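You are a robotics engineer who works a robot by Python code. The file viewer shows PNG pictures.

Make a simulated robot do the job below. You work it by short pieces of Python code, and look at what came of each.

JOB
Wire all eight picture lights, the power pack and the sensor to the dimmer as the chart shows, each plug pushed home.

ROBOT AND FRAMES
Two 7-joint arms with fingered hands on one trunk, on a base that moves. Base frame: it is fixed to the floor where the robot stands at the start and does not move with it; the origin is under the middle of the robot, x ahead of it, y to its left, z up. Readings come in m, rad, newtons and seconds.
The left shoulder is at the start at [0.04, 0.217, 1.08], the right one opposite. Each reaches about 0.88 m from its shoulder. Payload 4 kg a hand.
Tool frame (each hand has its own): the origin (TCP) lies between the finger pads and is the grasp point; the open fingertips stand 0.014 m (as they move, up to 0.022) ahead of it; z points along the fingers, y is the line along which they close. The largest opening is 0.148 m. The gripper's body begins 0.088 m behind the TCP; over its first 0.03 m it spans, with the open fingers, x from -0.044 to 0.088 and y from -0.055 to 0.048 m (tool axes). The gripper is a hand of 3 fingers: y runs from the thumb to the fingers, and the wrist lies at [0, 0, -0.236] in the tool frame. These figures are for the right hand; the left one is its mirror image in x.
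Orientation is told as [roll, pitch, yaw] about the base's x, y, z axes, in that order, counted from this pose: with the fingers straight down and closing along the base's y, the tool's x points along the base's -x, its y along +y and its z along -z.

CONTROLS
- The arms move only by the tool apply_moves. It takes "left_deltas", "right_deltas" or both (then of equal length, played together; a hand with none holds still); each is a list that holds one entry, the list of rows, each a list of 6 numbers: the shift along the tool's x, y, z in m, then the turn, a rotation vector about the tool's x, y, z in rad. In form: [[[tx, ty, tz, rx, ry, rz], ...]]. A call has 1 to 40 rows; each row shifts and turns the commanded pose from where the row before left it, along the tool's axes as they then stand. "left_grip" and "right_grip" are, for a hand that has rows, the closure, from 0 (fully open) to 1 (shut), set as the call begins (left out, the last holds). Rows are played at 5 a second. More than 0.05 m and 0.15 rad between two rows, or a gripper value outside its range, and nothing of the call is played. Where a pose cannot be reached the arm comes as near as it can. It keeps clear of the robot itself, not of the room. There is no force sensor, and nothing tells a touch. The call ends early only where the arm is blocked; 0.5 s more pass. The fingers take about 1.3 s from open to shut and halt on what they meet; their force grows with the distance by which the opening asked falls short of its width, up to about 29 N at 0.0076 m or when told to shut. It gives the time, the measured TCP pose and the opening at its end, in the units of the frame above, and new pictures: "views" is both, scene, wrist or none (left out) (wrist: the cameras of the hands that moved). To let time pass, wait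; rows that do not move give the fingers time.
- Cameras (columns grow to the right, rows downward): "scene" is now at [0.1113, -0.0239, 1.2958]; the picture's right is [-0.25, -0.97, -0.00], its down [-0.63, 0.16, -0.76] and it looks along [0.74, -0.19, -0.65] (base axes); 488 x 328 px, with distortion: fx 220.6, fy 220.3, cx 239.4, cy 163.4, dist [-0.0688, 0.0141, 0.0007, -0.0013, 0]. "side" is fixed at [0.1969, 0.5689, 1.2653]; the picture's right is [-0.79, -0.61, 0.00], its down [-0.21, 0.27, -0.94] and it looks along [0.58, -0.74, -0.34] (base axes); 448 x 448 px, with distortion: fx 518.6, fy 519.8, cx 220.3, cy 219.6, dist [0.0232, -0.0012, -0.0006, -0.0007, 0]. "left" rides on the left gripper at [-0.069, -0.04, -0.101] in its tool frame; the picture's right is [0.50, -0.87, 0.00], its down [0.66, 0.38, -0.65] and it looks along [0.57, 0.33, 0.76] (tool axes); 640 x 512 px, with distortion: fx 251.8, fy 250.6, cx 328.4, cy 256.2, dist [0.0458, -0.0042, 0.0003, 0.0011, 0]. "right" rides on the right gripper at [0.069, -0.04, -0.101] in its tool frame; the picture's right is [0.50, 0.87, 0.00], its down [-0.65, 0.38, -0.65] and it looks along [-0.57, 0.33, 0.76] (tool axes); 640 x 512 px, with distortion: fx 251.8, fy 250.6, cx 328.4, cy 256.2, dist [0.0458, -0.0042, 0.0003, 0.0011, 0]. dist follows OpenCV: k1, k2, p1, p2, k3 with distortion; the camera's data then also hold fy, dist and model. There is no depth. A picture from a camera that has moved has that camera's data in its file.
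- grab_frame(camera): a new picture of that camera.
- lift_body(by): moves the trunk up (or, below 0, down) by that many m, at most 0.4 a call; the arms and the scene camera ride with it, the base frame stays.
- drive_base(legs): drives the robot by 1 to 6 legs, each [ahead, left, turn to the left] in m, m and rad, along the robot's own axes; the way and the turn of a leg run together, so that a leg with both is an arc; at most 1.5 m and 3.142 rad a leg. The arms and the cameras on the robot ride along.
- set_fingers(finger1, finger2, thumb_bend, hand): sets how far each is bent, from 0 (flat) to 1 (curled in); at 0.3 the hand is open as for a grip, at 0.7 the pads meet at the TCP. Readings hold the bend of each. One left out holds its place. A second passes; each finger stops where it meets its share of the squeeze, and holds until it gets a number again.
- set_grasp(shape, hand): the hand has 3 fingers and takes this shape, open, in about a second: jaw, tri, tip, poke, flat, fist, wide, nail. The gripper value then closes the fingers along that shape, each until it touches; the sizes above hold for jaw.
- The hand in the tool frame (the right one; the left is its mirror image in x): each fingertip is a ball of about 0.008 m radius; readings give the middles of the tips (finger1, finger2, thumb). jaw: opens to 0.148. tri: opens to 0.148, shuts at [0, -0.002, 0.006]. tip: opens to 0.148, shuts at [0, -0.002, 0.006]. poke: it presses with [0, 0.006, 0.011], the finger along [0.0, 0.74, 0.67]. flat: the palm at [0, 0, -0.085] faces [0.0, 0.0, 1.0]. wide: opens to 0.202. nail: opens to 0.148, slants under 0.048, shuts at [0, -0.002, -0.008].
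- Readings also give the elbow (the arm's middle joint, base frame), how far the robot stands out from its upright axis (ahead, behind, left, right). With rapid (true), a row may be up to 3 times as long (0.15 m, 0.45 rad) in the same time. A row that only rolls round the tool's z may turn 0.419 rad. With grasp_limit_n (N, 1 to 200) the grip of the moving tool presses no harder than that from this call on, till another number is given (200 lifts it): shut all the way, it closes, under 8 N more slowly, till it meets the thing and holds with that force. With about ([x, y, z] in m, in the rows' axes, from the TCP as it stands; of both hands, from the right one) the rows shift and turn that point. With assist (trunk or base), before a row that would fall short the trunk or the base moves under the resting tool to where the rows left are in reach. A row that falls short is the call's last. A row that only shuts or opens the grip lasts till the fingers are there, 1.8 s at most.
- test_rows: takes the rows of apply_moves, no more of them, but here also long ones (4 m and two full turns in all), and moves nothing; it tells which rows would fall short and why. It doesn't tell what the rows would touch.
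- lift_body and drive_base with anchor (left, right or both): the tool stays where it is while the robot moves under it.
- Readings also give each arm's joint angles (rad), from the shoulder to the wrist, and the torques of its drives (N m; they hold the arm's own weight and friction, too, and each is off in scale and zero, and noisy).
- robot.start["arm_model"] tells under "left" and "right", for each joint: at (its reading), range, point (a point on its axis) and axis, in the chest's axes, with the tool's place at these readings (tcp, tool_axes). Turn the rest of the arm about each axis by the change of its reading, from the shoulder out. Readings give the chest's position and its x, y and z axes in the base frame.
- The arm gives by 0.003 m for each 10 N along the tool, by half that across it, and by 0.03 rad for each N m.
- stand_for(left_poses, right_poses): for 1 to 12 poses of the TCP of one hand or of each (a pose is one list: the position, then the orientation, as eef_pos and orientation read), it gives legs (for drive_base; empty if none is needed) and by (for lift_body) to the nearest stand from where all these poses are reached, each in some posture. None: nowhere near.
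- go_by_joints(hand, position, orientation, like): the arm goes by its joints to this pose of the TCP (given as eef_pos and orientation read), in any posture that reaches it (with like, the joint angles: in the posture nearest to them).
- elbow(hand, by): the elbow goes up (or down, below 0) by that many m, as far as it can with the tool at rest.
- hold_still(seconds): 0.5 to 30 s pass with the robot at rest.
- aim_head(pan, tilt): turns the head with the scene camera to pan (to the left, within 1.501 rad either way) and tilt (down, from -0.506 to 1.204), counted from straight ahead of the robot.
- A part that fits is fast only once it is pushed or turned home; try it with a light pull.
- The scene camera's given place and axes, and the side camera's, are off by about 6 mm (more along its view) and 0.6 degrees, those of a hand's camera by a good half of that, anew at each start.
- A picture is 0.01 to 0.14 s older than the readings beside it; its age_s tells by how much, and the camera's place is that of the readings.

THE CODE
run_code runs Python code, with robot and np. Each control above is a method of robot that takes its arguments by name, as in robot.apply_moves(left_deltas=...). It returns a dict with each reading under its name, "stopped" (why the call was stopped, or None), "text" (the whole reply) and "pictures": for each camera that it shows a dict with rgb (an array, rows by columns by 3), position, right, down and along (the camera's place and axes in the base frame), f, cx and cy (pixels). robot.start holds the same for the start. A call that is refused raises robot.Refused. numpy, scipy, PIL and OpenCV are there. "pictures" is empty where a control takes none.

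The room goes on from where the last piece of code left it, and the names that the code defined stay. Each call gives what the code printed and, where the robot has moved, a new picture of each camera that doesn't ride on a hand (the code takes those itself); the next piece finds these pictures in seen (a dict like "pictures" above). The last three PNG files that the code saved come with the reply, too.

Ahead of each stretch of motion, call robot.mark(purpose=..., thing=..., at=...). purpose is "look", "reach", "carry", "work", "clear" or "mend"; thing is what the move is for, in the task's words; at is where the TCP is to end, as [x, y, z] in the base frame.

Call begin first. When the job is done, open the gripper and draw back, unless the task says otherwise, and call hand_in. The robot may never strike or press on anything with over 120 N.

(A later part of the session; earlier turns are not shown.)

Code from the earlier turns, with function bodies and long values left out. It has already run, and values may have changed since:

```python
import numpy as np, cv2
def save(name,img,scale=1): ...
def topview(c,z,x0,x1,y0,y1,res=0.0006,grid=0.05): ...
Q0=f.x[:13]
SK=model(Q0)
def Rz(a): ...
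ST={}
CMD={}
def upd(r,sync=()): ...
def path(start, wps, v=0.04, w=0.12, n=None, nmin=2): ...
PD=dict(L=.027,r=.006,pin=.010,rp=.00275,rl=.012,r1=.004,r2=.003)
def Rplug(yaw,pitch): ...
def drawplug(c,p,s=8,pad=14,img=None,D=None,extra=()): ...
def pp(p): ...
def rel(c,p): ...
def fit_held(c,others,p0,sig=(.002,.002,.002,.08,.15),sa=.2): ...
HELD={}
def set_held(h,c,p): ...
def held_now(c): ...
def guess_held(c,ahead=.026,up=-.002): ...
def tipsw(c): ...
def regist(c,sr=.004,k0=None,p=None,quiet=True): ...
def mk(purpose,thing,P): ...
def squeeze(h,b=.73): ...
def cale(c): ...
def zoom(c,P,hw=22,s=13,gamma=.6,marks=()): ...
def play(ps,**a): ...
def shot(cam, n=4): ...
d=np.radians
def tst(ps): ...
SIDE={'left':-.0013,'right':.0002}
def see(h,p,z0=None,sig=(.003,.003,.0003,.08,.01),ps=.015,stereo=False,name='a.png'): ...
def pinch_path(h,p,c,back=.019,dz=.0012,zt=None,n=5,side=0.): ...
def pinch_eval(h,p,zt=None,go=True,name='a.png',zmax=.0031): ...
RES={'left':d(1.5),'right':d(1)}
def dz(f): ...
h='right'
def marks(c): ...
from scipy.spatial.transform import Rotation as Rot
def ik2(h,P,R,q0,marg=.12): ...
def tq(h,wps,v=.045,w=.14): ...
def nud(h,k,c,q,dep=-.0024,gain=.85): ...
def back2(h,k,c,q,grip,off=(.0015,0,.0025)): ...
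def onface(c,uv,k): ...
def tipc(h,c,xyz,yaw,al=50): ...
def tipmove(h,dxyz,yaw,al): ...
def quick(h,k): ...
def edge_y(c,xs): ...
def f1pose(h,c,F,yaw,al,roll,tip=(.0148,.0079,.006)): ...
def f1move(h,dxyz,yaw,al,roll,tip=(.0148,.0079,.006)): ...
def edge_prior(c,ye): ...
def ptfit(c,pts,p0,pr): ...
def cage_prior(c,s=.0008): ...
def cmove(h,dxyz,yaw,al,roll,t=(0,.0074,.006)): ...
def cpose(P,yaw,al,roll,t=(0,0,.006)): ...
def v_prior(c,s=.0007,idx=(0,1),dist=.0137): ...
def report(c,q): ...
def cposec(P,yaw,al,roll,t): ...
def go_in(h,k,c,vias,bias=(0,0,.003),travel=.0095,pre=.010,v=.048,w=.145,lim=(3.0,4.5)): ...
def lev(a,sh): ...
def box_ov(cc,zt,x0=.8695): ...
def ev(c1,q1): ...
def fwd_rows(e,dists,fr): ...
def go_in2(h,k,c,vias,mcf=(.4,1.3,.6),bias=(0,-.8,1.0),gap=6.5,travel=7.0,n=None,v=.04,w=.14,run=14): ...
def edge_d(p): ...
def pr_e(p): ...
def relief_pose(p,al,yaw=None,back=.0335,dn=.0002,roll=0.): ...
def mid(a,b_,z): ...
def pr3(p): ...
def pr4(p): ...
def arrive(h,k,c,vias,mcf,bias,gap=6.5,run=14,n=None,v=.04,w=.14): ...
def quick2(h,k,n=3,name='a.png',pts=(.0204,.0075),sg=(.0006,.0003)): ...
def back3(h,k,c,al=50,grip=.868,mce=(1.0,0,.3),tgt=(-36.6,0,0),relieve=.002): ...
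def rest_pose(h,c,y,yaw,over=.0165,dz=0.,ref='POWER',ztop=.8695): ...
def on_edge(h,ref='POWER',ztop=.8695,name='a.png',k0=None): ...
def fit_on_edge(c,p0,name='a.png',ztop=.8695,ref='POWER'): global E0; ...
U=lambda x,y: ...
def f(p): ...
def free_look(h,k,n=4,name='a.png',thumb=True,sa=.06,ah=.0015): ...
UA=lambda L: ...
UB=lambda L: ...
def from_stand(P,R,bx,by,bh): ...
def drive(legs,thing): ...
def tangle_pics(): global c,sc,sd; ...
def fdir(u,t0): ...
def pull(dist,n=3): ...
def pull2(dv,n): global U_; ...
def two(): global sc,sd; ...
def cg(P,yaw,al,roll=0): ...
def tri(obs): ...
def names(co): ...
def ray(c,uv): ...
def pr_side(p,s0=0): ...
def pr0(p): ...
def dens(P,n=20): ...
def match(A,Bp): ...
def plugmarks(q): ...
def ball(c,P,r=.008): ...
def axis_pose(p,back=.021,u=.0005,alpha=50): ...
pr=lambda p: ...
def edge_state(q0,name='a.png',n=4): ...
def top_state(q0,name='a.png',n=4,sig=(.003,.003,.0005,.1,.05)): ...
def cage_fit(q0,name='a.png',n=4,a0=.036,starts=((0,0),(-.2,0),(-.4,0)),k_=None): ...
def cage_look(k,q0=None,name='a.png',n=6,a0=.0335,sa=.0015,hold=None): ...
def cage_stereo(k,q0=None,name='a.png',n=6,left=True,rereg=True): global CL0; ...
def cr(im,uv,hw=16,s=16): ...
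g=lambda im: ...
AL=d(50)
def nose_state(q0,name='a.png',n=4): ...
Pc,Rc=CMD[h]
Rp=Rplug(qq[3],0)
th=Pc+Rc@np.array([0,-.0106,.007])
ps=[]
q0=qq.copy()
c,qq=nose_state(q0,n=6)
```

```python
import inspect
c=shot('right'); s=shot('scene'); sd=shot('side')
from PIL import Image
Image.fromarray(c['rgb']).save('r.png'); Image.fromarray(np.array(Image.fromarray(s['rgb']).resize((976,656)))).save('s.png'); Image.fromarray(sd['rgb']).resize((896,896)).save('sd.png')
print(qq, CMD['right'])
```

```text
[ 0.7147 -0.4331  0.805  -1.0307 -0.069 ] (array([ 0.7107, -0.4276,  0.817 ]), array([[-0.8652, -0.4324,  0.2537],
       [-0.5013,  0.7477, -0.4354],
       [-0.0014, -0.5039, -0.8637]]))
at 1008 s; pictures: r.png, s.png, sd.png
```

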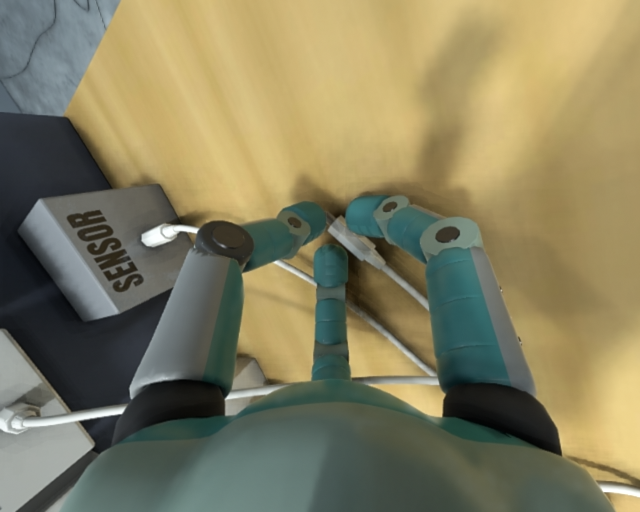

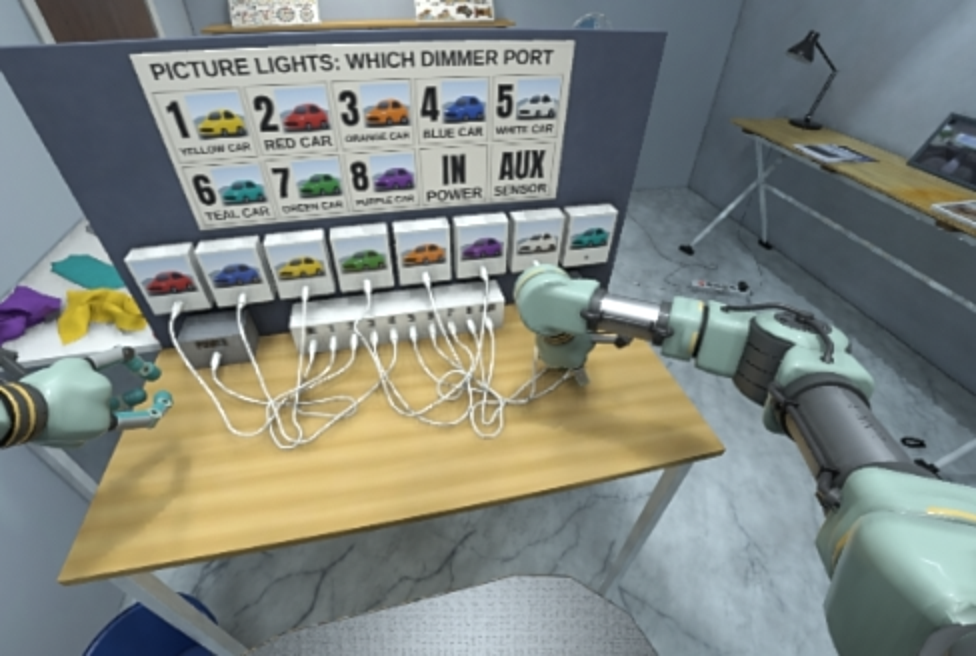

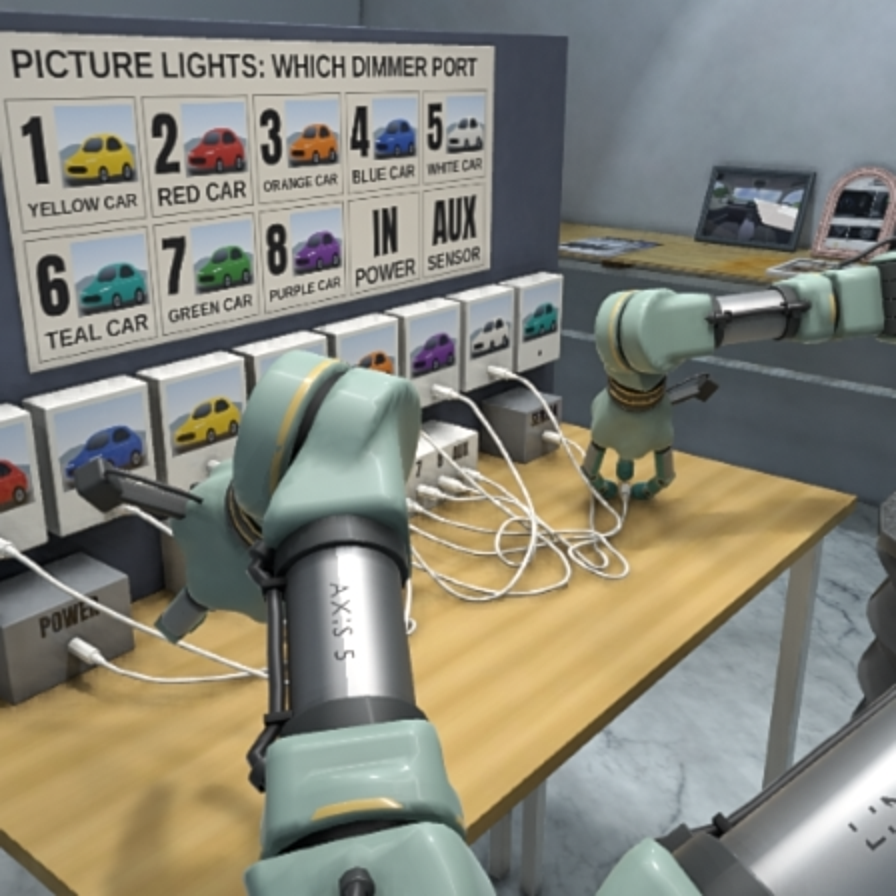

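```python
for n in ['pinch_path','pinch_eval','hover_pose','axis_pose','rest_pose','on_edge','squeeze','to_cmd','cg','at_socket','fwd_rows','ev','rel','pp','Rtool','play','upd','force','tipsw','pinch_of','toolof','set_held','held_now','guess_held']:
    print('==',n)
    try: dz(n)
    except Exception as e: print('ERR',e)
```

```text
BINARY_SLICE back, Rp None None BUILD_SLICE 0 BUILD_TUPLE BINARY_SUBSCR * - u, Rp None None BUILD_SLICE 2 BUILD_TUPLE BINARY_SUBSCR * - =>G; Rtool p 3 BINARY_SUBSCR d alpha CALL p 4 BINARY_SUBSCR + CALL =>R; G, R BUILD_LIST (0, 0.0074, 0.006) LIST_EXTEND @ - R BUILD_TUPLE RETURN_VALUE
== rest_pose
rest_pose (h, c, y, yaw, over=0.0165, dz=0.0, ref='POWER', ztop=0.8695) SK ref BINARY_SUBSCR B None None BUILD_SLICE 1 BUILD_TUPLE BINARY_SUBSCR y SK ref BINARY_SUBSCR 1 BINARY_SUBSCR - * + over nrm CALL * + =>F, ztop; 0.006 + dz + F 2 =>; to_cmd h, c BUILD_LIST tool_for h, F d yaw CALL CALL LIST_EXTEND INTRINSIC_LIST_TO_TUPLE CALL_FUNCTION_EX UNPACK_SEQUENCE =>P, R; P mcs h, c CALL + R BUILD_TUPLE RETURN_VALUE
== on_edge
on_edge (h, ref='POWER', ztop=0.8695, name='a.png', k0=None) Rp pe shot h 3 CALL =>c; HELD0 HELD h =>; held_now c CALL =>pe; regist c CALL POP_TOP held_now c CALL =>pe; Rplug pe 3 BINARY_SUBSCR pe 4 BINARY_SUBSCR CALL =>Rp; SK ref BINARY_SUBSCR copy|self CALL =>E0, ztop; E0 2 =>; Rp pe BUILD_TUPLE <code object pr at 0x7f0a29839250, file "code497", line 6> MAKE_FUNCTION closure =>pr; cale c CALL BUILD_LIST =>cs; search cs pe (0.001, 0.0007, 0.0007, 0.03, 0.03) pr 200 ('n',) CALL_KW =>q; fit_edge cs, q pr (1.5, 1.2) ('rngs',) CALL_KW =>q; print pp q CALL rel c, q CALL CALL POP_TOP print ' front over edge %.1f, axis above top %.1f' q None 3 BINARY_SLICE E0 - nrm CALL @ 1000.0 * q 2 BINARY_SUBSCR ztop - 1000.0 * BUILD_TUPLE % 'tips'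 np round|self tipsw c CALL E0 - B @ 1000.0 * 1 CALL tolist|self CALL 'm-c' np round|self mcs h, c CALL 1000.0 * 1 CALL 'defl' defl c CALL CALL POP_TOP save name np hstack|self drawplug cs 0 BINARY_SUBSCR q 18 ('pad',) CALL_KW cv2 resize|self box_ov cale c CALL ztop CALL 300 800 BUILD_SLICE 450 950 BUILD_SLICE BUILD_TUPLE BINARY_SUBSCR (560, 560) CALL BUILD_LIST CALL CALL POP_TOP c, q BUILD_TUPLE RETURN_VALUE
== squeeze
squeeze (h, b=0.73) upd robot set_fingers|self b, b h ('finger1', 'finger2', 'hand') CALL_KW CALL =>r; print '   tips' np round|self 1000.0 np array|self ST h '_fingertips' + BINARY_SUBSCR CALL * 1 CALL tolist|self CALL CALL POP_TOP None
== to_cmd
to_cmd (h, c, P, R) toolof c CALL UNPACK_SEQUENCE =>Pt, Rt; CMD h BINARY_SUBSCR UNPACK_SEQUENCE =>Pc, Rc; Pc, P Pt - + R, Rt T @ Rc @ BUILD_TUPLE RETURN_VALUE
== cg
cg (P, yaw, al, roll=0) Rtool d yaw CALL d al CALL 0.0 d roll CALL CALL =>R; np array|self P float CALL R BUILD_LIST (0, 0, 0.006) LIST_EXTEND @ - R BUILD_TUPLE RETURN_VALUE
== at_socket
at_socket (h, k, d, roll=0.0, off=(0, 0, 0)) Q0 3 BINARY_SUBSCR RES h BINARY_SUBSCR + =>yw; SK k BINARY_SUBSCR d PD 'pin' BINARY_SUBSCR - nrm CALL * - off + =>tip; tool_for h, tip PD 'pin' BINARY_SUBSCR Rz yw CALL None None BUILD_SLICE 0 BUILD_TUPLE BINARY_SUBSCR * - yw 0 roll CALL RETURN_VALUE
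== fwd_rows
fwd_rows (e, dists, fr) CMD h BINARY_SUBSCR UNPACK_SEQUENCE =>Pc, Rc; zip dists, fr CALL GET_ITER a f SWAP BUILD_LIST SWAP GET_ITER to L2 UNPACK_SEQUENCE =>a, f; Pc B np array|self a 0.001 * e 1 BINARY_SUBSCR UNARY_NEGATIVE f * e 2 BINARY_SUBSCR UNARY_NEGATIVE f * BUILD_LIST CALL @ + Rc BUILD_TUPLE LIST_APPEND to L1 END_FOR POP_TOP SWAP =>f; =>a; RETURN_VALUE SWAP POP_TOP SWAP =>f; =>a; RERAISE
== ev
ev (c1, q1) toolof c1 CALL UNPACK_SEQUENCE =>Pt, Rt; Pt, Rt SIDE h BINARY_SUBSCR 0.0074 0.006 BUILD_LIST @ + =>G; Rplug q1 3 BINARY_SUBSCR q1 4 BINARY_SUBSCR CALL =>Rp, q1; None 3 BINARY_SLICE G - Rp @ 1000.0 * =>e; print 'behind %.1f side %.1f tips above axis %.1f defl %.1f' e 0 BINARY_SUBSCR e 1 BINARY_SUBSCR e 2 BINARY_SUBSCR UNARY_NEGATIVE defl c1 CALL BUILD_TUPLE % 'G' np round|self G 4 CALL 'm-c' np round|self mcs h c1 CALL 1000.0 * 1 CALL CALL POP_TOP None
== rel
rel (c, p) pinch_of c CALL UNPACK_SEQUENCE =>G, R; Rplug p 3 BINARY_SUBSCR p 4 BINARY_SUBSCR CALL None None BUILD_SLICE 0 BUILD_TUPLE BINARY_SUBSCR =>X, p; None 3 BINARY_SLICE G - =>d, d; X @ =>a, d; a, X * - =>e, R; T X @ =>Xt; 'ahead %.1f side %.1f up %.1f | alpha %.1f yaw-in-hand %.1f' a 1000.0 * e, R None None BUILD_SLICE 0 BUILD_TUPLE BINARY_SUBSCR @ 1000.0 * e np cross|self R None None BUILD_SLICE 0 BUILD_TUPLE BINARY_SUBSCR X CALL @ 1000.0 * np degrees|self np arctan2|self Xt 2 BINARY_SUBSCR Xt 1 BINARY_SUBSCR UNARY_NEGATIVE CALL CALL np degrees|self np arcsin|self Xt 0 BINARY_SUBSCR CALL CALL BUILD_TUPLE % RETURN_VALUE
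== pp
pp (p) 'front %s yaw %.1f pitch %.1f' p None 3 BINARY_SLICE np degrees|self p 3 BINARY_SUBSCR CALL np degrees|self p 4 BINARY_SUBSCR CALL BUILD_TUPLE % RETURN_VALUE
== Rtool
Rtool (yaw, al, pitch=0.0, roll=0.0) np array|self np sin|self al CALL 0 np cos|self al CALL UNARY_NEGATIVE BUILD_LIST CALL =>z; np array|self np cos|self al CALL 0 np sin|self al CALL BUILD_LIST CALL UNARY_NEGATIVE =>y; np cross|self y, z CALL =>x; Rz yaw CALL Rot from_euler|self 'y' pitch UNARY_NEGATIVE CALL as_matrix|self CALL @ Rot from_euler|self 'x' roll CALL as_matrix|self CALL @ np stack|self x, y z BUILD_LIST 1 CALL @ RETURN_VALUE
== play
play (ps, **a) ps GET_ITER h SWAP BUILD_MAP SWAP GET_ITER to L2 =>h, h; rows_of CMD h BINARY_SUBSCR ps, h BINARY_SUBSCR CALL MAP_ADD to L1 END_FOR POP_TOP =>rows; =>h; len list rows values|self CALL CALL 0 BINARY_SUBSCR CALL =>N; range 0 N 40 CALL GET_ITER to L9 =>i; upd robot apply_moves () BUILD_MAP ps GET_ITER h SWAP BUILD_MAP SWAP GET_ITER to L5 =>h, h; '_deltas' + rows, h BINARY_SUBSCR i, i 40 + BINARY_SLICE BUILD_LIST MAP_ADD to L4 END_FOR POP_TOP SWAP =>h; DICT_MERGE i 0 bool(==) to L6 a to L7 BUILD_MAP DICT_MERGE CALL_FUNCTION_EX CALL =>r; r get|self 'stopped' CALL TO_BOOL to L8 to L3 print r 'text' BINARY_SUBSCR CALL POP_TOP POP_TOP to L10 END_FOR POP_TOP ps GET_ITER to L14 =>h; r get|self 'stopped' CALL TO_BOOL to L12 ps, h BINARY_SUBSCR -1 BINARY_SUBSCR to L13 meas h CALL CMD h =>; info h CALL POP_TOP to L11 END_FOR POP_TOP r RETURN_VALUE SWAP POP_TOP SWAP =>h; RERAISE SWAP POP_TOP SWAP =>h; RERAISE
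== upd
upd (r, sync=()) r items|self CALL GET_ITER to L3 UNPACK_SEQUENCE =>k, v; k ('pictures', 'text') CONTAINS_OP to L2 to L1 v ST k =>; to L1 END_FOR POP_TOP sync GET_ITER to L5 =>h; meas h CALL CMD h =>; to L4 END_FOR POP_TOP r get|self 'stopped' CALL TO_BOOL to L6 print 'STOPPED:' r 'stopped' BINARY_SUBSCR CALL POP_TOP r RETURN_VALUE
== force
force (h, t0) jacF h CALL nrm CALL @ =>J; np array|self ST h '_joint torques' + BINARY_SUBSCR CALL t0 - =>d; 1 np array|self BUILD_LIST (0.5, 0.4, 0.25, 0.3, 0.07, 0.07, 0.06) LIST_EXTEND CALL 2 ** / =>w; round float J, d * w * sum|self CALL J, J * w * sum|self CALL / CALL 1 CALL RETURN_VALUE
== tipsw
tipsw (c) toolof c CALL UNPACK_SEQUENCE =>P, R; P, c 'tips' BINARY_SUBSCR R T @ + RETURN_VALUE
== pinch_of
pinch_of (c) toolof c CALL UNPACK_SEQUENCE =>P, R; P, R c 'tips' BINARY_SUBSCR None 2 BINARY_SLICE mean|self 0 CALL @ + R BUILD_TUPLE RETURN_VALUE
== toolof
toolof (c, use_e=True) mount c 'cam' BINARY_SUBSCR CALL UNPACK_SEQUENCE =>t, Rm; use_e TO_BOOL to L1 'e' c CONTAINS_OP to L1 adjc c, c 'e' BINARY_SUBSCR CALL to L2 c =>cc; camR cc CALL Rm T @ =>R, cc; 'position' BINARY_SUBSCR R, t @ - R BUILD_TUPLE RETURN_VALUE
== set_held
set_held (h, c, p) toolof c CALL UNPACK_SEQUENCE =>P, R; R T p None 3 BINARY_SLICE P - @ R T Rplug p 3 BINARY_SUBSCR p 4 BINARY_SUBSCR CALL None None BUILD_SLICE 0 BUILD_TUPLE BINARY_SUBSCR @ BUILD_TUPLE HELD h =>; None
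== held_now
held_now (c) toolof c CALL UNPACK_SEQUENCE =>P, R; HELD c 'cam' BINARY_SUBSCR BINARY_SUBSCR UNPACK_SEQUENCE =>t, x; R, x @ =>X; np r_ P, R t @ + np arctan2|self X 1 BINARY_SUBSCR X 0 BINARY_SUBSCR CALL np arcsin|self X 2 BINARY_SUBSCR CALL BUILD_TUPLE BINARY_SUBSCR RETURN_VALUE
== guess_held
guess_held (c, ahead=0.026, up=-0.002) pinch_of c CALL UNPACK_SEQUENCE =>G, R; R np array|self 0 np cos|self AL CALL UNARY_NEGATIVE np sin|self AL CALL BUILD_LIST CALL @ =>X; np cross|self R None None BUILD_SLICE 0 BUILD_TUPLE BINARY_SUBSCR X CALL =>U; np r_ G, ahead X * + up, U * + np arctan2|self X 1 BINARY_SUBSCR X 0 BINARY_SUBSCR CALL np arcsin|self X 2 BINARY_SUBSCR CALL BUILD_TUPLE BINARY_SUBSCR RETURN_VALUE
at 1008 s; pictures: none, as the robot has not moved
```

```python
for n in ['pinch_path','pinch_eval','hover_pose','axis_pose','see','cage_look','cage_fit','tool_for','path','mcs']:
    print('==',n)
    try: dz(n)
    except Exception as e: print('ERR',e)
print(np.degrees(AL), SIDE, RES, np.degrees(Q0[3]), PD)
print(ST['right_fingertips'], {k_:v for k_,v in ST.items() if 'bend' in k_ or 'finger' in k_})
```

```text
ILD_LIST @ + =>G; Rz q 3 BINARY_SUBSCR CALL None None BUILD_SLICE 0 BUILD_TUPLE BINARY_SUBSCR =>X, q; None 3 BINARY_SLICE G - X @ =>a, q; None 3 BINARY_SLICE G - Rz q 3 BINARY_SUBSCR CALL None None BUILD_SLICE 1 BUILD_TUPLE BINARY_SUBSCR @ =>sd, G; 2 BINARY_SUBSCR q 2 BINARY_SUBSCR - =>zz; defl c1 CALL =>dfl; print '  %s before squeeze: behind %.1f side %.1f tips above axis %.1f defl %.1f yaw err %.1f' h, a 1000.0 * sd 1000.0 * zz 1000.0 * dfl np degrees|self np arcsin|self Rt None None BUILD_SLICE 0 BUILD_TUPLE BINARY_SUBSCR X @ CALL CALL BUILD_TUPLE % CALL POP_TOP go TO_BOOL to L4 0.0172 a SWAP COPY bool(<) to L1 0.0215 bool(<) to L4 to L2 POP_TOP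 to L4 abs sd CALL 0.0025 bool(<) to L4 -0.0005 zz SWAP COPY bool(<) to L3 zmax bool(<) to L5 to L4 POP_TOP save name drawplug cs1 0 BINARY_SUBSCR q 14 ('pad',) CALL_KW 0.75 CALL POP_TOP print '  NOT squeezed' CALL POP_TOP c1, q BUILD_TUPLE RETURN_VALUE close_on h, a cs1 0 BINARY_SUBSCR q, name CALL RETURN_VALUE
== hover_pose
hover_pose (p, up=0.02, bk=0.018, **k) grasp_pose p BUILD_TUPLE BUILD_MAP k DICT_MERGE CALL_FUNCTION_EX UNPACK_SEQUENCE =>P, R; P 0 0 up BUILD_LIST + bk Rz p 3 BINARY_SUBSCR CALL None None BUILD_SLICE 0 BUILD_TUPLE BINARY_SUBSCR * - R BUILD_TUPLE RETURN_VALUE
== axis_pose
axis_pose (p, back=0.021, u=0.0005, alpha=50) Rplug p 3 BINARY_SUBSCR p 4 BINARY_SUBSCR CALL =>Rp, p; None 3 BINARY_SLICE back, Rp None None BUILD_SLICE 0 BUILD_TUPLE BINARY_SUBSCR * - u, Rp None None BUILD_SLICE 2 BUILD_TUPLE BINARY_SUBSCR * - =>G; Rtool p 3 BINARY_SUBSCR d alpha CALL p 4 BINARY_SUBSCR + CALL =>R; G, R BUILD_LIST (0, 0.0074, 0.006) LIST_EXTEND @ - R BUILD_TUPLE RETURN_VALUE
== see
see (h, p, z0=None, sig=(0.003, 0.003, 0.0003, 0.08, 0.01), ps=0.015, stereo=False, name='a.png') regist shot h 4 CALL CALL =>c, stereo; TO_BOOL to L1 regist shot other h CALL 4 CALL CALL BUILD_LIST to L2 BUILD_LIST =>os_; fit_lying c BUILD_LIST os_ + p, sig z0, ps z0 to L3 0.0003 to L4 0.002 ('sig', 'z0', 'ps', 'zs') CALL_KW UNPACK_SEQUENCE =>q, cs; save name np hstack|self cs GET_ITER x SWAP BUILD_LIST SWAP GET_ITER to L6 =>x; drawplug x, q 22 ('pad',) CALL_KW LIST_APPEND to L5 END_FOR POP_TOP SWAP =>x; cv2 resize|self c 'rgb' BINARY_SUBSCR (700, 560) CALL BUILD_LIST + CALL CALL POP_TOP c, q BUILD_TUPLE RETURN_VALUE SWAP POP_TOP SWAP =>x; RERAISE
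== cage_look
cage_look (k, q0=None, name='a.png', n=6, a0=0.0335, sa=0.0015, hold=None) a0 sa G shot h n CALL =>c, q0; to L1 held_now c CALL to L2 q0 =>pe; regist c, k pe ('k0', 'p') CALL_KW POP_TOP q0 to L3 held_now c CALL to L4 q0 =>pe; masked_cam c, k CALL BUILD_LIST =>cc; toolof c CALL UNPACK_SEQUENCE =>Pt, Rt; Pt, Rt np array|self BUILD_LIST (0.0008, 0.0005, 0.005) LIST_EXTEND CALL @ + =>G; G a0 sa BUILD_TUPLE <code object prg at 0x7f0a29b2bb50, file "code627", line 7> MAKE_FUNCTION closure =>prg; search cc, pe (0.0012, 0.001, 0.001, 0.03, 0.03) prg 500 ('n',) CALL_KW =>x; fit_edge cc, x prg (1.5, 1.2, 1.2) ('rngs',) CALL_KW =>x; set_held h c, x CALL POP_TOP print pp x CALL np round|self tipsw c CALL x None 3 BINARY_SLICE - Rplug x 3 BINARY_SUBSCR x 4 BINARY_SUBSCR CALL @ 1000 * 1 CALL tolist|self CALL 'tip' np round|self tip_e x, k CALL 1000 * 1 CALL 'rigid' np round|self tip_e pe, k CALL 1000 * 1 CALL 'm-c' np round|self mcs h c CALL B @ 1000 * 1 CALL 'in hand' np round|self HELD h BINARY_SUBSCR 0 BINARY_SUBSCR 1000 * 1 CALL np round|self HELD h BINARY_SUBSCR 1 BINARY_SUBSCR 3 CALL CALL POP_TOP save name np hstack|self drawplug cc 0 BINARY_SUBSCR x 18 SK k BINARY_SUBSCR BUILD_LIST ('pad', 'extra') CALL_KW cv2 resize|self zoom c, x None 3 BINARY_SLICE 0.004 nrm CALL * - 28 10 ring k 0 0.0036 CALL BUILD_LIST ('hw', 's', 'marks') CALL_KW (560, 560) CALL BUILD_LIST CALL CALL POP_TOP c, x BUILD_TUPLE RETURN_VALUE
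== cage_fit
cage_fit (q0, name='a.png', n=4, a0=0.036, starts=((0, 0), (-0.2, 0), (-0.4, 0)), k_=None) a0 G regist shot h n CALL CALL =>c; cale c CALL BUILD_LIST =>cc; tipsw c CALL None 2 BINARY_SLICE mean|self 0 CALL 2 * 3 / tipsw c CALL 2 BINARY_SUBSCR 3 / + =>G; BUILD_LIST =>out; starts GET_ITER to L2 UNPACK_SEQUENCE =>dp, dy; Rplug q0 3 BINARY_SUBSCR dy + q0 4 BINARY_SUBSCR dp + CALL None None BUILD_SLICE 0 BUILD_TUPLE BINARY_SUBSCR =>X; np r_ G a0 X * + q0 3 BINARY_SUBSCR dy + q0 4 BINARY_SUBSCR dp + BUILD_TUPLE BINARY_SUBSCR =>p0; G a0 BUILD_TUPLE <code object prg at 0x7f0a29b2bcb0, file "code625", line 10> MAKE_FUNCTION closure =>prg; search cc, p0 (0.002, 0.002, 0.002, 0.08, 0.08) prg 900 ('n',) CALL_KW =>x; fit_edge cc, x prg (1.5, 1.2, 1.2) ('rngs',) CALL_KW =>x, out; append|self x CALL POP_TOP print pp x CALL np round|self tipsw c CALL x None 3 BINARY_SLICE - Rplug x 3 BINARY_SUBSCR x 4 BINARY_SUBSCR CALL @ 1000 * 1 CALL tolist|self CALL CALL POP_TOP to L1 END_FOR POP_TOP save name np hstack|self out GET_ITER x SWAP BUILD_LIST SWAP GET_ITER to L4 =>x; drawplug cc 0 BINARY_SUBSCR x 14 ('pad',) CALL_KW LIST_APPEND to L3 END_FOR POP_TOP SWAP =>x; CALL 0.85 CALL POP_TOP c, out BUILD_TUPLE RETURN_VALUE SWAP POP_TOP SWAP =>x; RERAISE
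== tool_for
tool_for (h, front, yaw, pitch=0.0, roll=0.0) HELD h BINARY_SUBSCR UNPACK_SEQUENCE =>t, x; np array|self BUILD_LIST (-1.0, 0, 0) LIST_EXTEND CALL =>e2, e2; x, x e2 @ * - =>e2, e2; np linalg norm|self e2 CALL /= =>e2; np stack|self x, e2 np cross|self x, e2 CALL BUILD_LIST 1 CALL =>Ft; Rplug yaw, pitch CALL Rot from_euler|self 'x' roll CALL as_matrix|self CALL @ Ft T @ =>R; np array|self front CALL R, t @ - R BUILD_TUPLE RETURN_VALUE
== path
path (start, wps, v=0.04, w=0.12, n=None, nmin=2) start 0 BINARY_SUBSCR BUILD_LIST wps GET_ITER p _ SWAP BUILD_LIST SWAP GET_ITER to L2 UNPACK_SEQUENCE =>p, _; np array|self p float CALL LIST_APPEND to L1 END_FOR POP_TOP SWAP =>_; =>p; + =>Ps, start; 1 BINARY_SUBSCR BUILD_LIST wps GET_ITER _ r SWAP BUILD_LIST SWAP GET_ITER to L4 UNPACK_SEQUENCE =>_, r; r LIST_APPEND to L3 END_FOR POP_TOP SWAP =>r; =>_; + =>Rs; range len wps CALL CALL GET_ITER i SWAP BUILD_LIST SWAP GET_ITER to L6 =>i; Rot from_matrix|self Rs, i BINARY_SUBSCR T Rs, i 1 + BINARY_SUBSCR @ CALL as_rotvec|self CALL LIST_APPEND to L5 END_FOR POP_TOP =>rv; =>i; np array|self range len wps CALL CALL GET_ITER i SWAP BUILD_LIST SWAP GET_ITER to L8 =>i; max np linalg norm|self Ps, i 1 + BINARY_SUBSCR Ps, i BINARY_SUBSCR - CALL v / np linalg norm|self rv, i BINARY_SUBSCR CALL w / 0.001 CALL LIST_APPEND to L7 END_FOR POP_TOP SWAP =>i; CALL =>d; np r_ 0 np cumsum|self d CALL BUILD_TUPLE BINARY_SUBSCR =>s; PchipInterpolator s np array|self Ps CALL CALL =>f; n COPY TO_BOOL to L9 POP_TOP max nmin int np ceil|self s -1 BINARY_SUBSCR 1.0 * 1.5 + CALL CALL CALL =>N; np minimum|self 1 np minimum|self np arange|self N CALL 1 + N np arange|self N CALL - CALL 2.2 / CALL =>sp; np cumsum|self sp CALL sp sum|self CALL / s -1 BINARY_SUBSCR * =>u; BUILD_LIST =>out; u GET_ITER to L11 =>x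; min np searchsorted|self s x 'right' ('side',) CALL_KW 1 - len wps CALL 1 - CALL =>i; x s, i BINARY_SUBSCR - d, i BINARY_SUBSCR / =>a; out append|self f min x s -1 BINARY_SUBSCR CALL CALL Rs, i BINARY_SUBSCR Rot from_rotvec|self rv, i BINARY_SUBSCR min a 1 CALL * CALL as_matrix|self CALL @ BUILD_TUPLE CALL POP_TOP to L10 END_FOR POP_TOP out RETURN_VALUE SWAP POP_TOP SWAP =>_; =>p; RERAISE SWAP POP_TOP SWAP =>r; =>_; RERAISE SWAP POP_TOP SWAP =>i; RERAISE SWAP POP_TOP SWAP =>i; RERAISE
== mcs
mcs (h, c) toolof c False CALL 0 BINARY_SUBSCR CMD h BINARY_SUBSCR 0 BINARY_SUBSCR - RETURN_VALUE
50.0 {'left': -0.0013, 'right': 0.0002} {'left': 0.0, 'right': 0.0} -1.4546971921700407 {'L': 0.0251, 'r': 0.00605, 'pin': 0.0095, 'rp': 0.0027, 'rl': 0.011, 'r1': 0.0041, 'r2': 0.0028}
[[0.015, 0.0089, 0.0062], [-0.0148, 0.0095, 0.0057], [-0.0002, -0.012, 0.0055]] {'left_finger_gap': 0.0186, 'left_bend': [0.65, 0.65, 0.65], 'left_fingertips': [[-0.0151, 0.0091, 0.0065], [0.015, 0.0092, 0.006], [0.0, -0.0179, 0.0067]], 'right_finger_gap': 0.011, 'right_bend': [0.65, 0.65, 0.68], 'right_fingertips': [[0.015, 0.0089, 0.0062], [-0.0148, 0.0095, 0.0057], [-0.0002, -0.012, 0.0055]]}
at 1008 s; pictures: none, as the robot has not moved
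```

```python
s=shot('scene',8); sd=shot('side',8)
a=topview(s,.803,.56,.93,-.56,-.08,res=.0006); b=topview(sd,.803,.56,.93,-.56,-.08,res=.0006)
print(a.shape,b.shape)
save('b.png',np.hstack([a,b]))
c,q=see(h,qq,name='a.png')
print(pp(q)); ev(c,q); print(SK['p6'],SK['p5'])
```

```text
(617, 801, 3) (617, 801, 3)
   right  dropped [] e [0. 0. 0. 0. 0. 0.]
   edges [125] sd mm [0.2  0.12 0.33] deg [0.5 0.8]
front [ 0.7146 -0.4333  0.8054] yaw -60.9 pitch -0.4
front [ 0.7146 -0.4333  0.8054] yaw -60.9 pitch -0.4
behind 9.0 side -1.4 tips above axis 4.1 defl 0.0 G [ 0.7115 -0.4248  0.8096] m-c [ 2.6 -0.   1.5]
[ 0.8599 -0.1985  0.8292] [ 0.8608 -0.1625  0.8292]
at 1008 s; pictures: b.png, a.png
```

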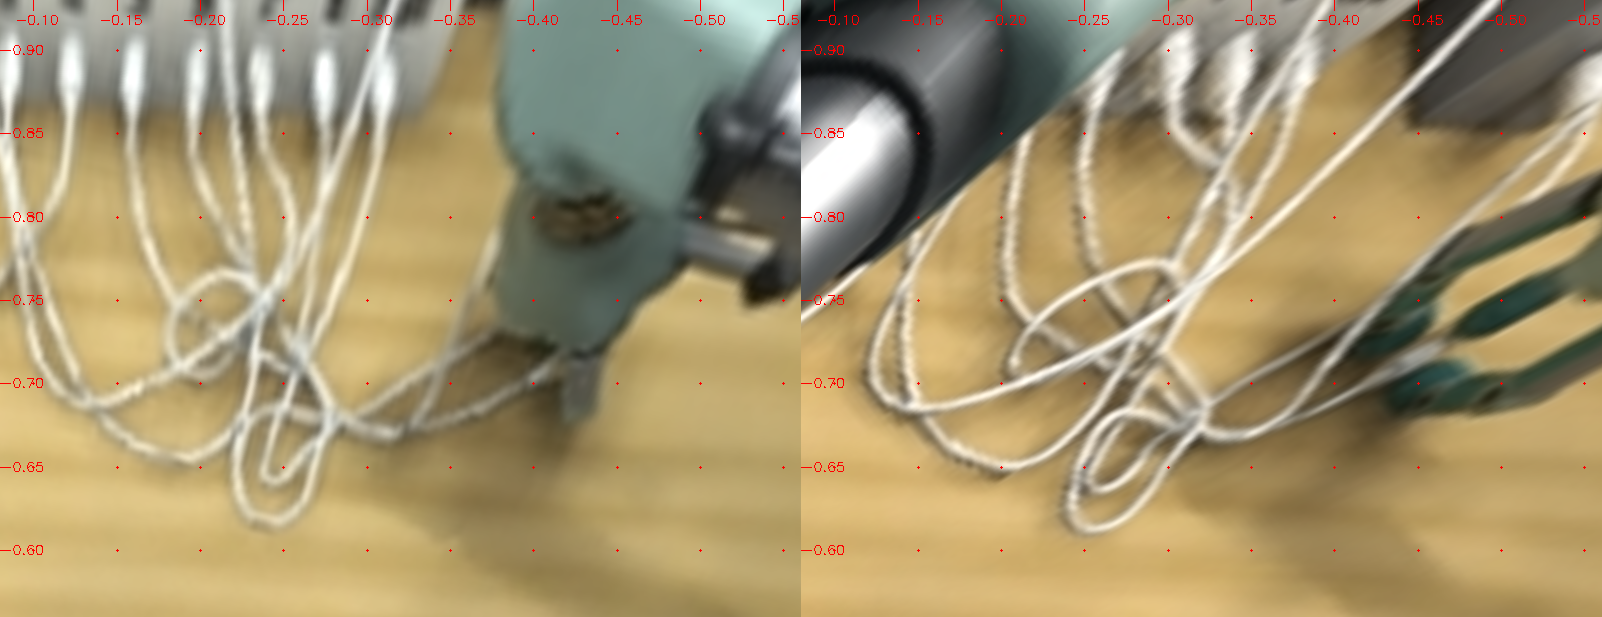

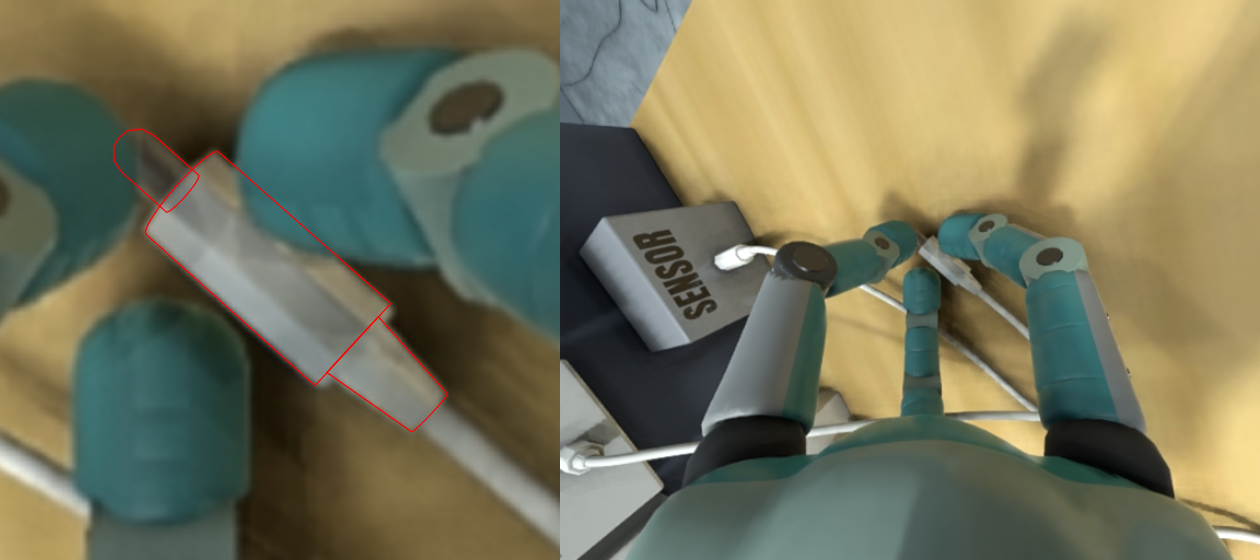

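```python
qq=q.copy()
AL=d(45); ps=pinch_path(h,qq,c,back=.0185,dz=-.0005); AL=d(50)
def Gof(P,R): return P+R@np.array([0,.0074,.006])
print('now',np.round(Gof(*CMD[h]),4))
for P,R in ps: print(np.round(Gof(P,R),4), round(np.degrees(np.arccos(-R[2,2])),1))
tst({h:ps})
dz('pinch_path')
```

```text
settled m-c [ 2.6 -0.   1.5]
now [ 0.709  -0.4247  0.8081]
[ 0.7068 -0.4207  0.8105] 32.3
[ 0.7043 -0.4159  0.8135] 36.2
[ 0.7034 -0.4143  0.8146] 40.6
[ 0.7036 -0.4146  0.8147] 44.6
[ 0.7045 -0.4164  0.8047] 44.8
5 rows: every row is in reach
right fingertips at the last pose, as now bent (base frame): [[0.693, -0.424, 0.804], [0.719, -0.409, 0.804], [0.713, -0.43, 0.818]]
pinch_path (h, p, c, back=0.019, dz=0.0012, zt=None, n=5, side=0.0) grasp_pose p, back dz, zt ('zt',) CALL_KW UNPACK_SEQUENCE =>P, R; to_cmd h, c P, R CALL UNPACK_SEQUENCE =>Pc, Rc; mcs h, c CALL =>mc; print '  settled m-c' np round|self mc 1000.0 * 1 CALL CALL POP_TOP Pc np r_ 0.5 mc None 2 BINARY_SLICE MC h BINARY_SUBSCR None 2 BINARY_SLICE - * mc 2 BINARY_SUBSCR 0.0003 - BUILD_TUPLE BINARY_SUBSCR + =>Pc; path CMD h BINARY_SUBSCR Pc BUILD_LIST (0, 0, 0.01) LIST_EXTEND + 0.002 Rz p 3 BINARY_SUBSCR CALL None None BUILD_SLICE 0 BUILD_TUPLE BINARY_SUBSCR * - side Rz p 3 BINARY_SUBSCR CALL None None BUILD_SLICE 1 BUILD_TUPLE BINARY_SUBSCR * + Rc BUILD_TUPLE Pc, Rc BUILD_TUPLE BUILD_LIST n ('n',) CALL_KW RETURN_VALUE
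at 1008 s; pictures: scene, side
```

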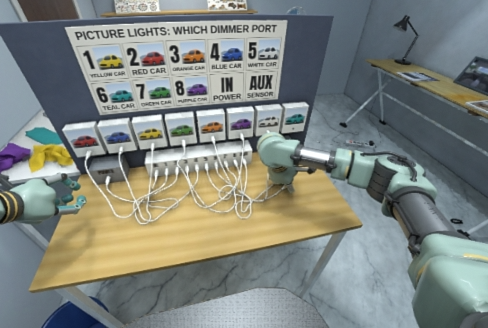

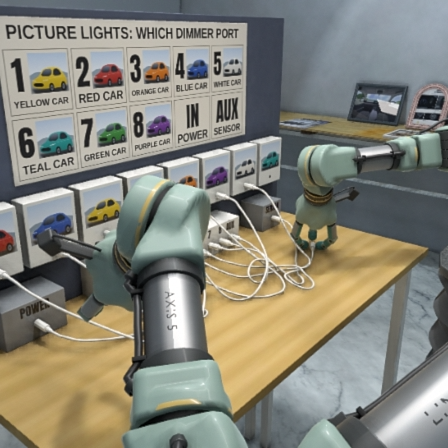

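```python
mk('mend','teal light plug',ps[-1][0])
play({h:ps},right_grip=.876)
c1,q1=pinch_eval(h,qq,go=False); ev(c1,q1)
```

```text
right t=1009.4 m-c [2.5 1.7 3.4] q [ 1.23  0.58 -1.58  1.6   1.42 -2.26 -0.23]
   right  dropped [] e [0. 0. 0. 0. 0. 0.]
   edges [108] sd mm [0.26 0.13 0.3 ] deg [0.5 0.7]
front [ 0.7165 -0.4355  0.8057] yaw -62.5 pitch 0.5
  settled m-c [2.3 0.5 3. ]
  right before squeeze: behind 21.7 side -0.3 tips above axis 2.0 defl 0.4 yaw err 1.6
  NOT squeezed
behind 21.7 side -0.3 tips above axis 2.1 defl 0.4 G [ 0.7067 -0.416   0.8077] m-c [2.3 0.5 3. ]
at 1010 s; pictures: scene, side, a.png
```

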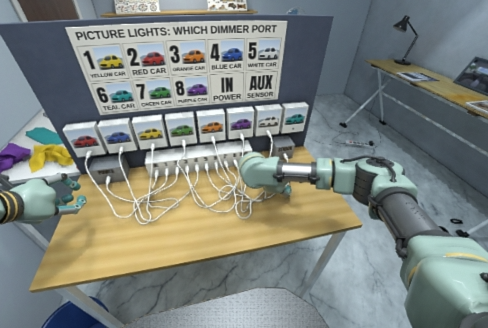

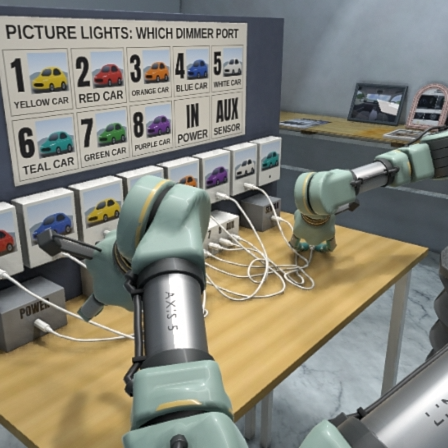

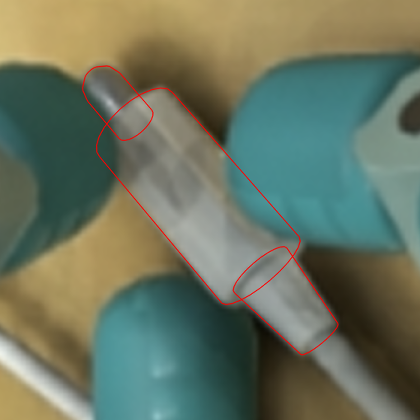

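```python
qq=q1.copy()
mk('reach','teal light plug',CMD[h][0])
r=upd(robot.set_fingers(finger1=.73,finger2=.73,thumb_bend=.672,hand=h))
print(np.round(1000*np.array(ST['right_fingertips']),1))
c=regist(shot(h,4))
res=fit_held(c,[],guess_held(c,.0215,-.002))
print(type(res), len(res))
q=res[0] if isinstance(res,tuple) else res
print(pp(q), rel(c,q))
save('a.png',np.hstack([drawplug(cale(c),q,pad=18),cv2.resize(c['rgb'],(700,560))]))
```

```text
[[ 10.9   2.6   6. ]
 [-12.    3.4   6.1]
 [ -0.1 -13.7   6.3]]
   right  dropped [] e [0. 0. 0. 0. 0. 0.]
   edges [90] sd mm [0.39 0.16 0.46] deg [0.6 1. ]
front [ 0.717  -0.4387  0.8048] yaw -63.7 pitch 0.5 | ahead 22.0 side 0.6 up -3.2 | alpha 44.5 yaw-in-hand 3.0
<class 'tuple'> 2
front [ 0.717  -0.4387  0.8048] yaw -63.7 pitch 0.5 ahead 22.0 side 0.6 up -3.2 | alpha 44.5 yaw-in-hand 3.0
at 1011 s; pictures: scene, side, a.png
```

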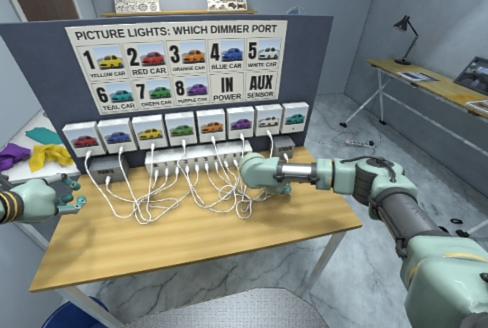

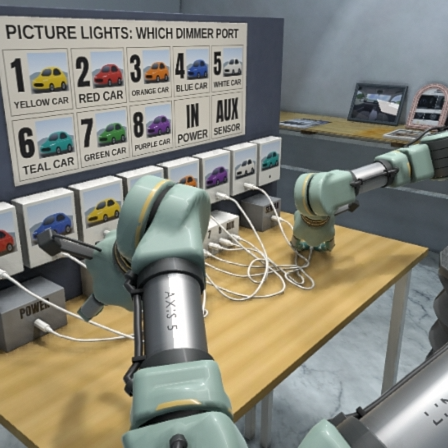

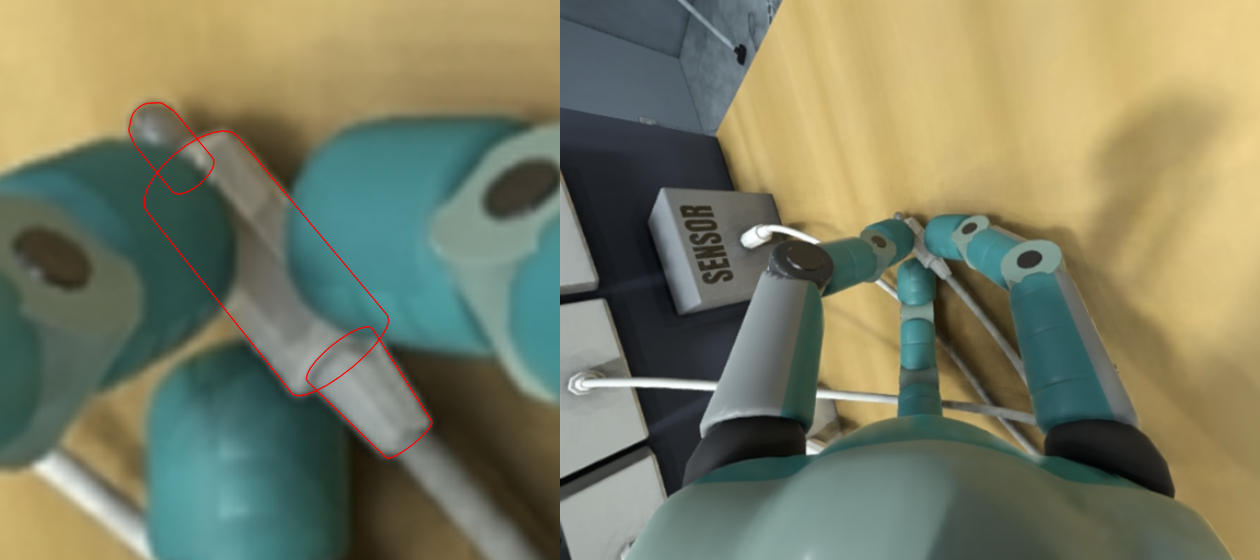

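```python
set_held(h,c,q); HELD0=HELD[h]; qq=q.copy()
Pc,Rc=CMD[h]
dv=np.array([.752,-.553,0])-np.r_[q[:2],0]
wps=[(Pc+.15*dv+[0,0,.0025],Rc),(Pc+dv+[0,0,.0018],Rz(d(-3))@Rc)]
ps=path(CMD[h],wps,n=9)
tst({h:ps})
mk('carry','teal light plug',ps[-1][0])
play({h:ps})
c=regist(shot(h,4))
q,_=fit_held(c,[],held_now(c))
print(np.round(1000*np.array(ST['right_fingertips']),1), np.round(tipsw(c),4))
save('a.png',np.hstack([drawplug(cale(c),q,pad=18),cv2.resize(c['rgb'],(700,560))]))
s=shot('scene',8); sd=shot('side',8)
save('b.png',np.hstack([topview(s,.803,.56,.93,-.58,-.10,res=.0006),topview(sd,.803,.56,.93,-.58,-.10,res=.0006)]))
```

```text
9 rows: every row is in reach
right fingertips at the last pose, as now bent (base frame): [[0.733, -0.539, 0.809], [0.754, -0.529, 0.809], [0.749, -0.545, 0.821]]
  right t=1013.4 m-c [ 2.3 -0.4  0.1] q [ 1.23  0.7  -1.52  1.38  1.21 -1.92 -0.63]
   right teal dropped [] e [-0.7 -0.3 -0.6  0.  -1.3  0.6]
   edges [87] sd mm [0.39 0.19 0.48] deg [0.7 1.1]
front [ 0.7511 -0.5535  0.8055] yaw -65.7 pitch 0.6 | ahead 21.2 side -0.0 up -3.1 | alpha 44.0 yaw-in-hand 1.8
[[ 11.9   3.8   6.9]
 [-10.8   3.1   7. ]
 [ -0.1 -13.7   6.3]] [[ 0.732  -0.5389  0.8081]
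 [ 0.7527 -0.5294  0.8085]
 [ 0.7481 -0.5445  0.8208]]
at 1013 s; pictures: scene, side, a.png, b.png
```

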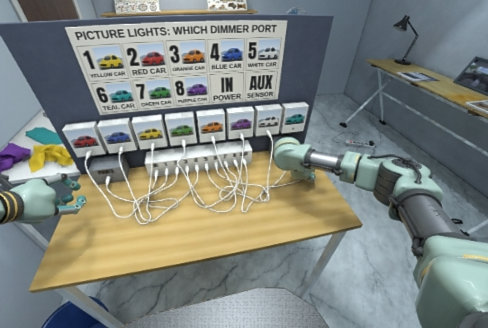

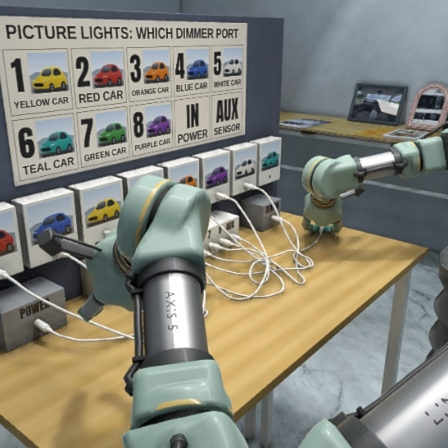

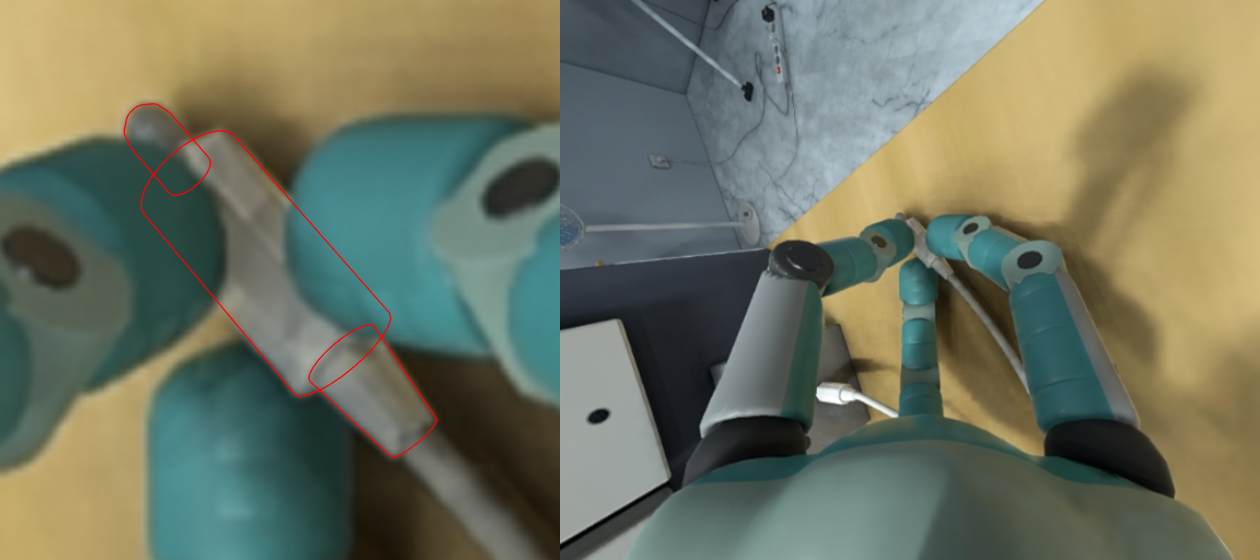

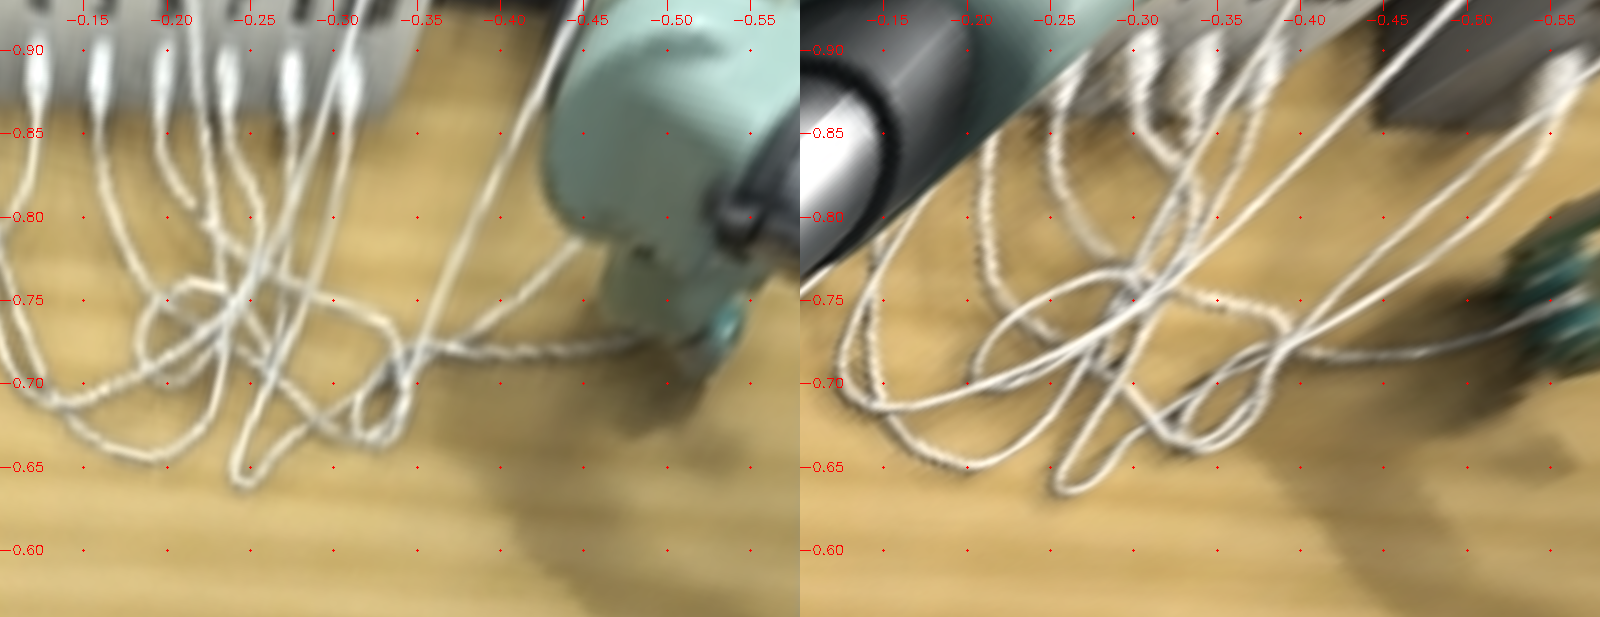

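```python
s=shot('scene',24); sd=shot('side',24)
P=np.array([.70,-.33,.805])
a=zoom(s,P,hw=30,s=12,gamma=1.0); b=zoom(sd,P,hw=45,s=8,gamma=1.0)
print(a.shape,b.shape)
save('b.png',np.hstack([cv2.resize(a,(720,720)),cv2.resize(b,(720,720))]))
l=shot('left',6)
save('a.png',l['rgb'])
```

```text
(720, 720, 3) (720, 720, 3)
at 1013 s; pictures: b.png, a.png
```

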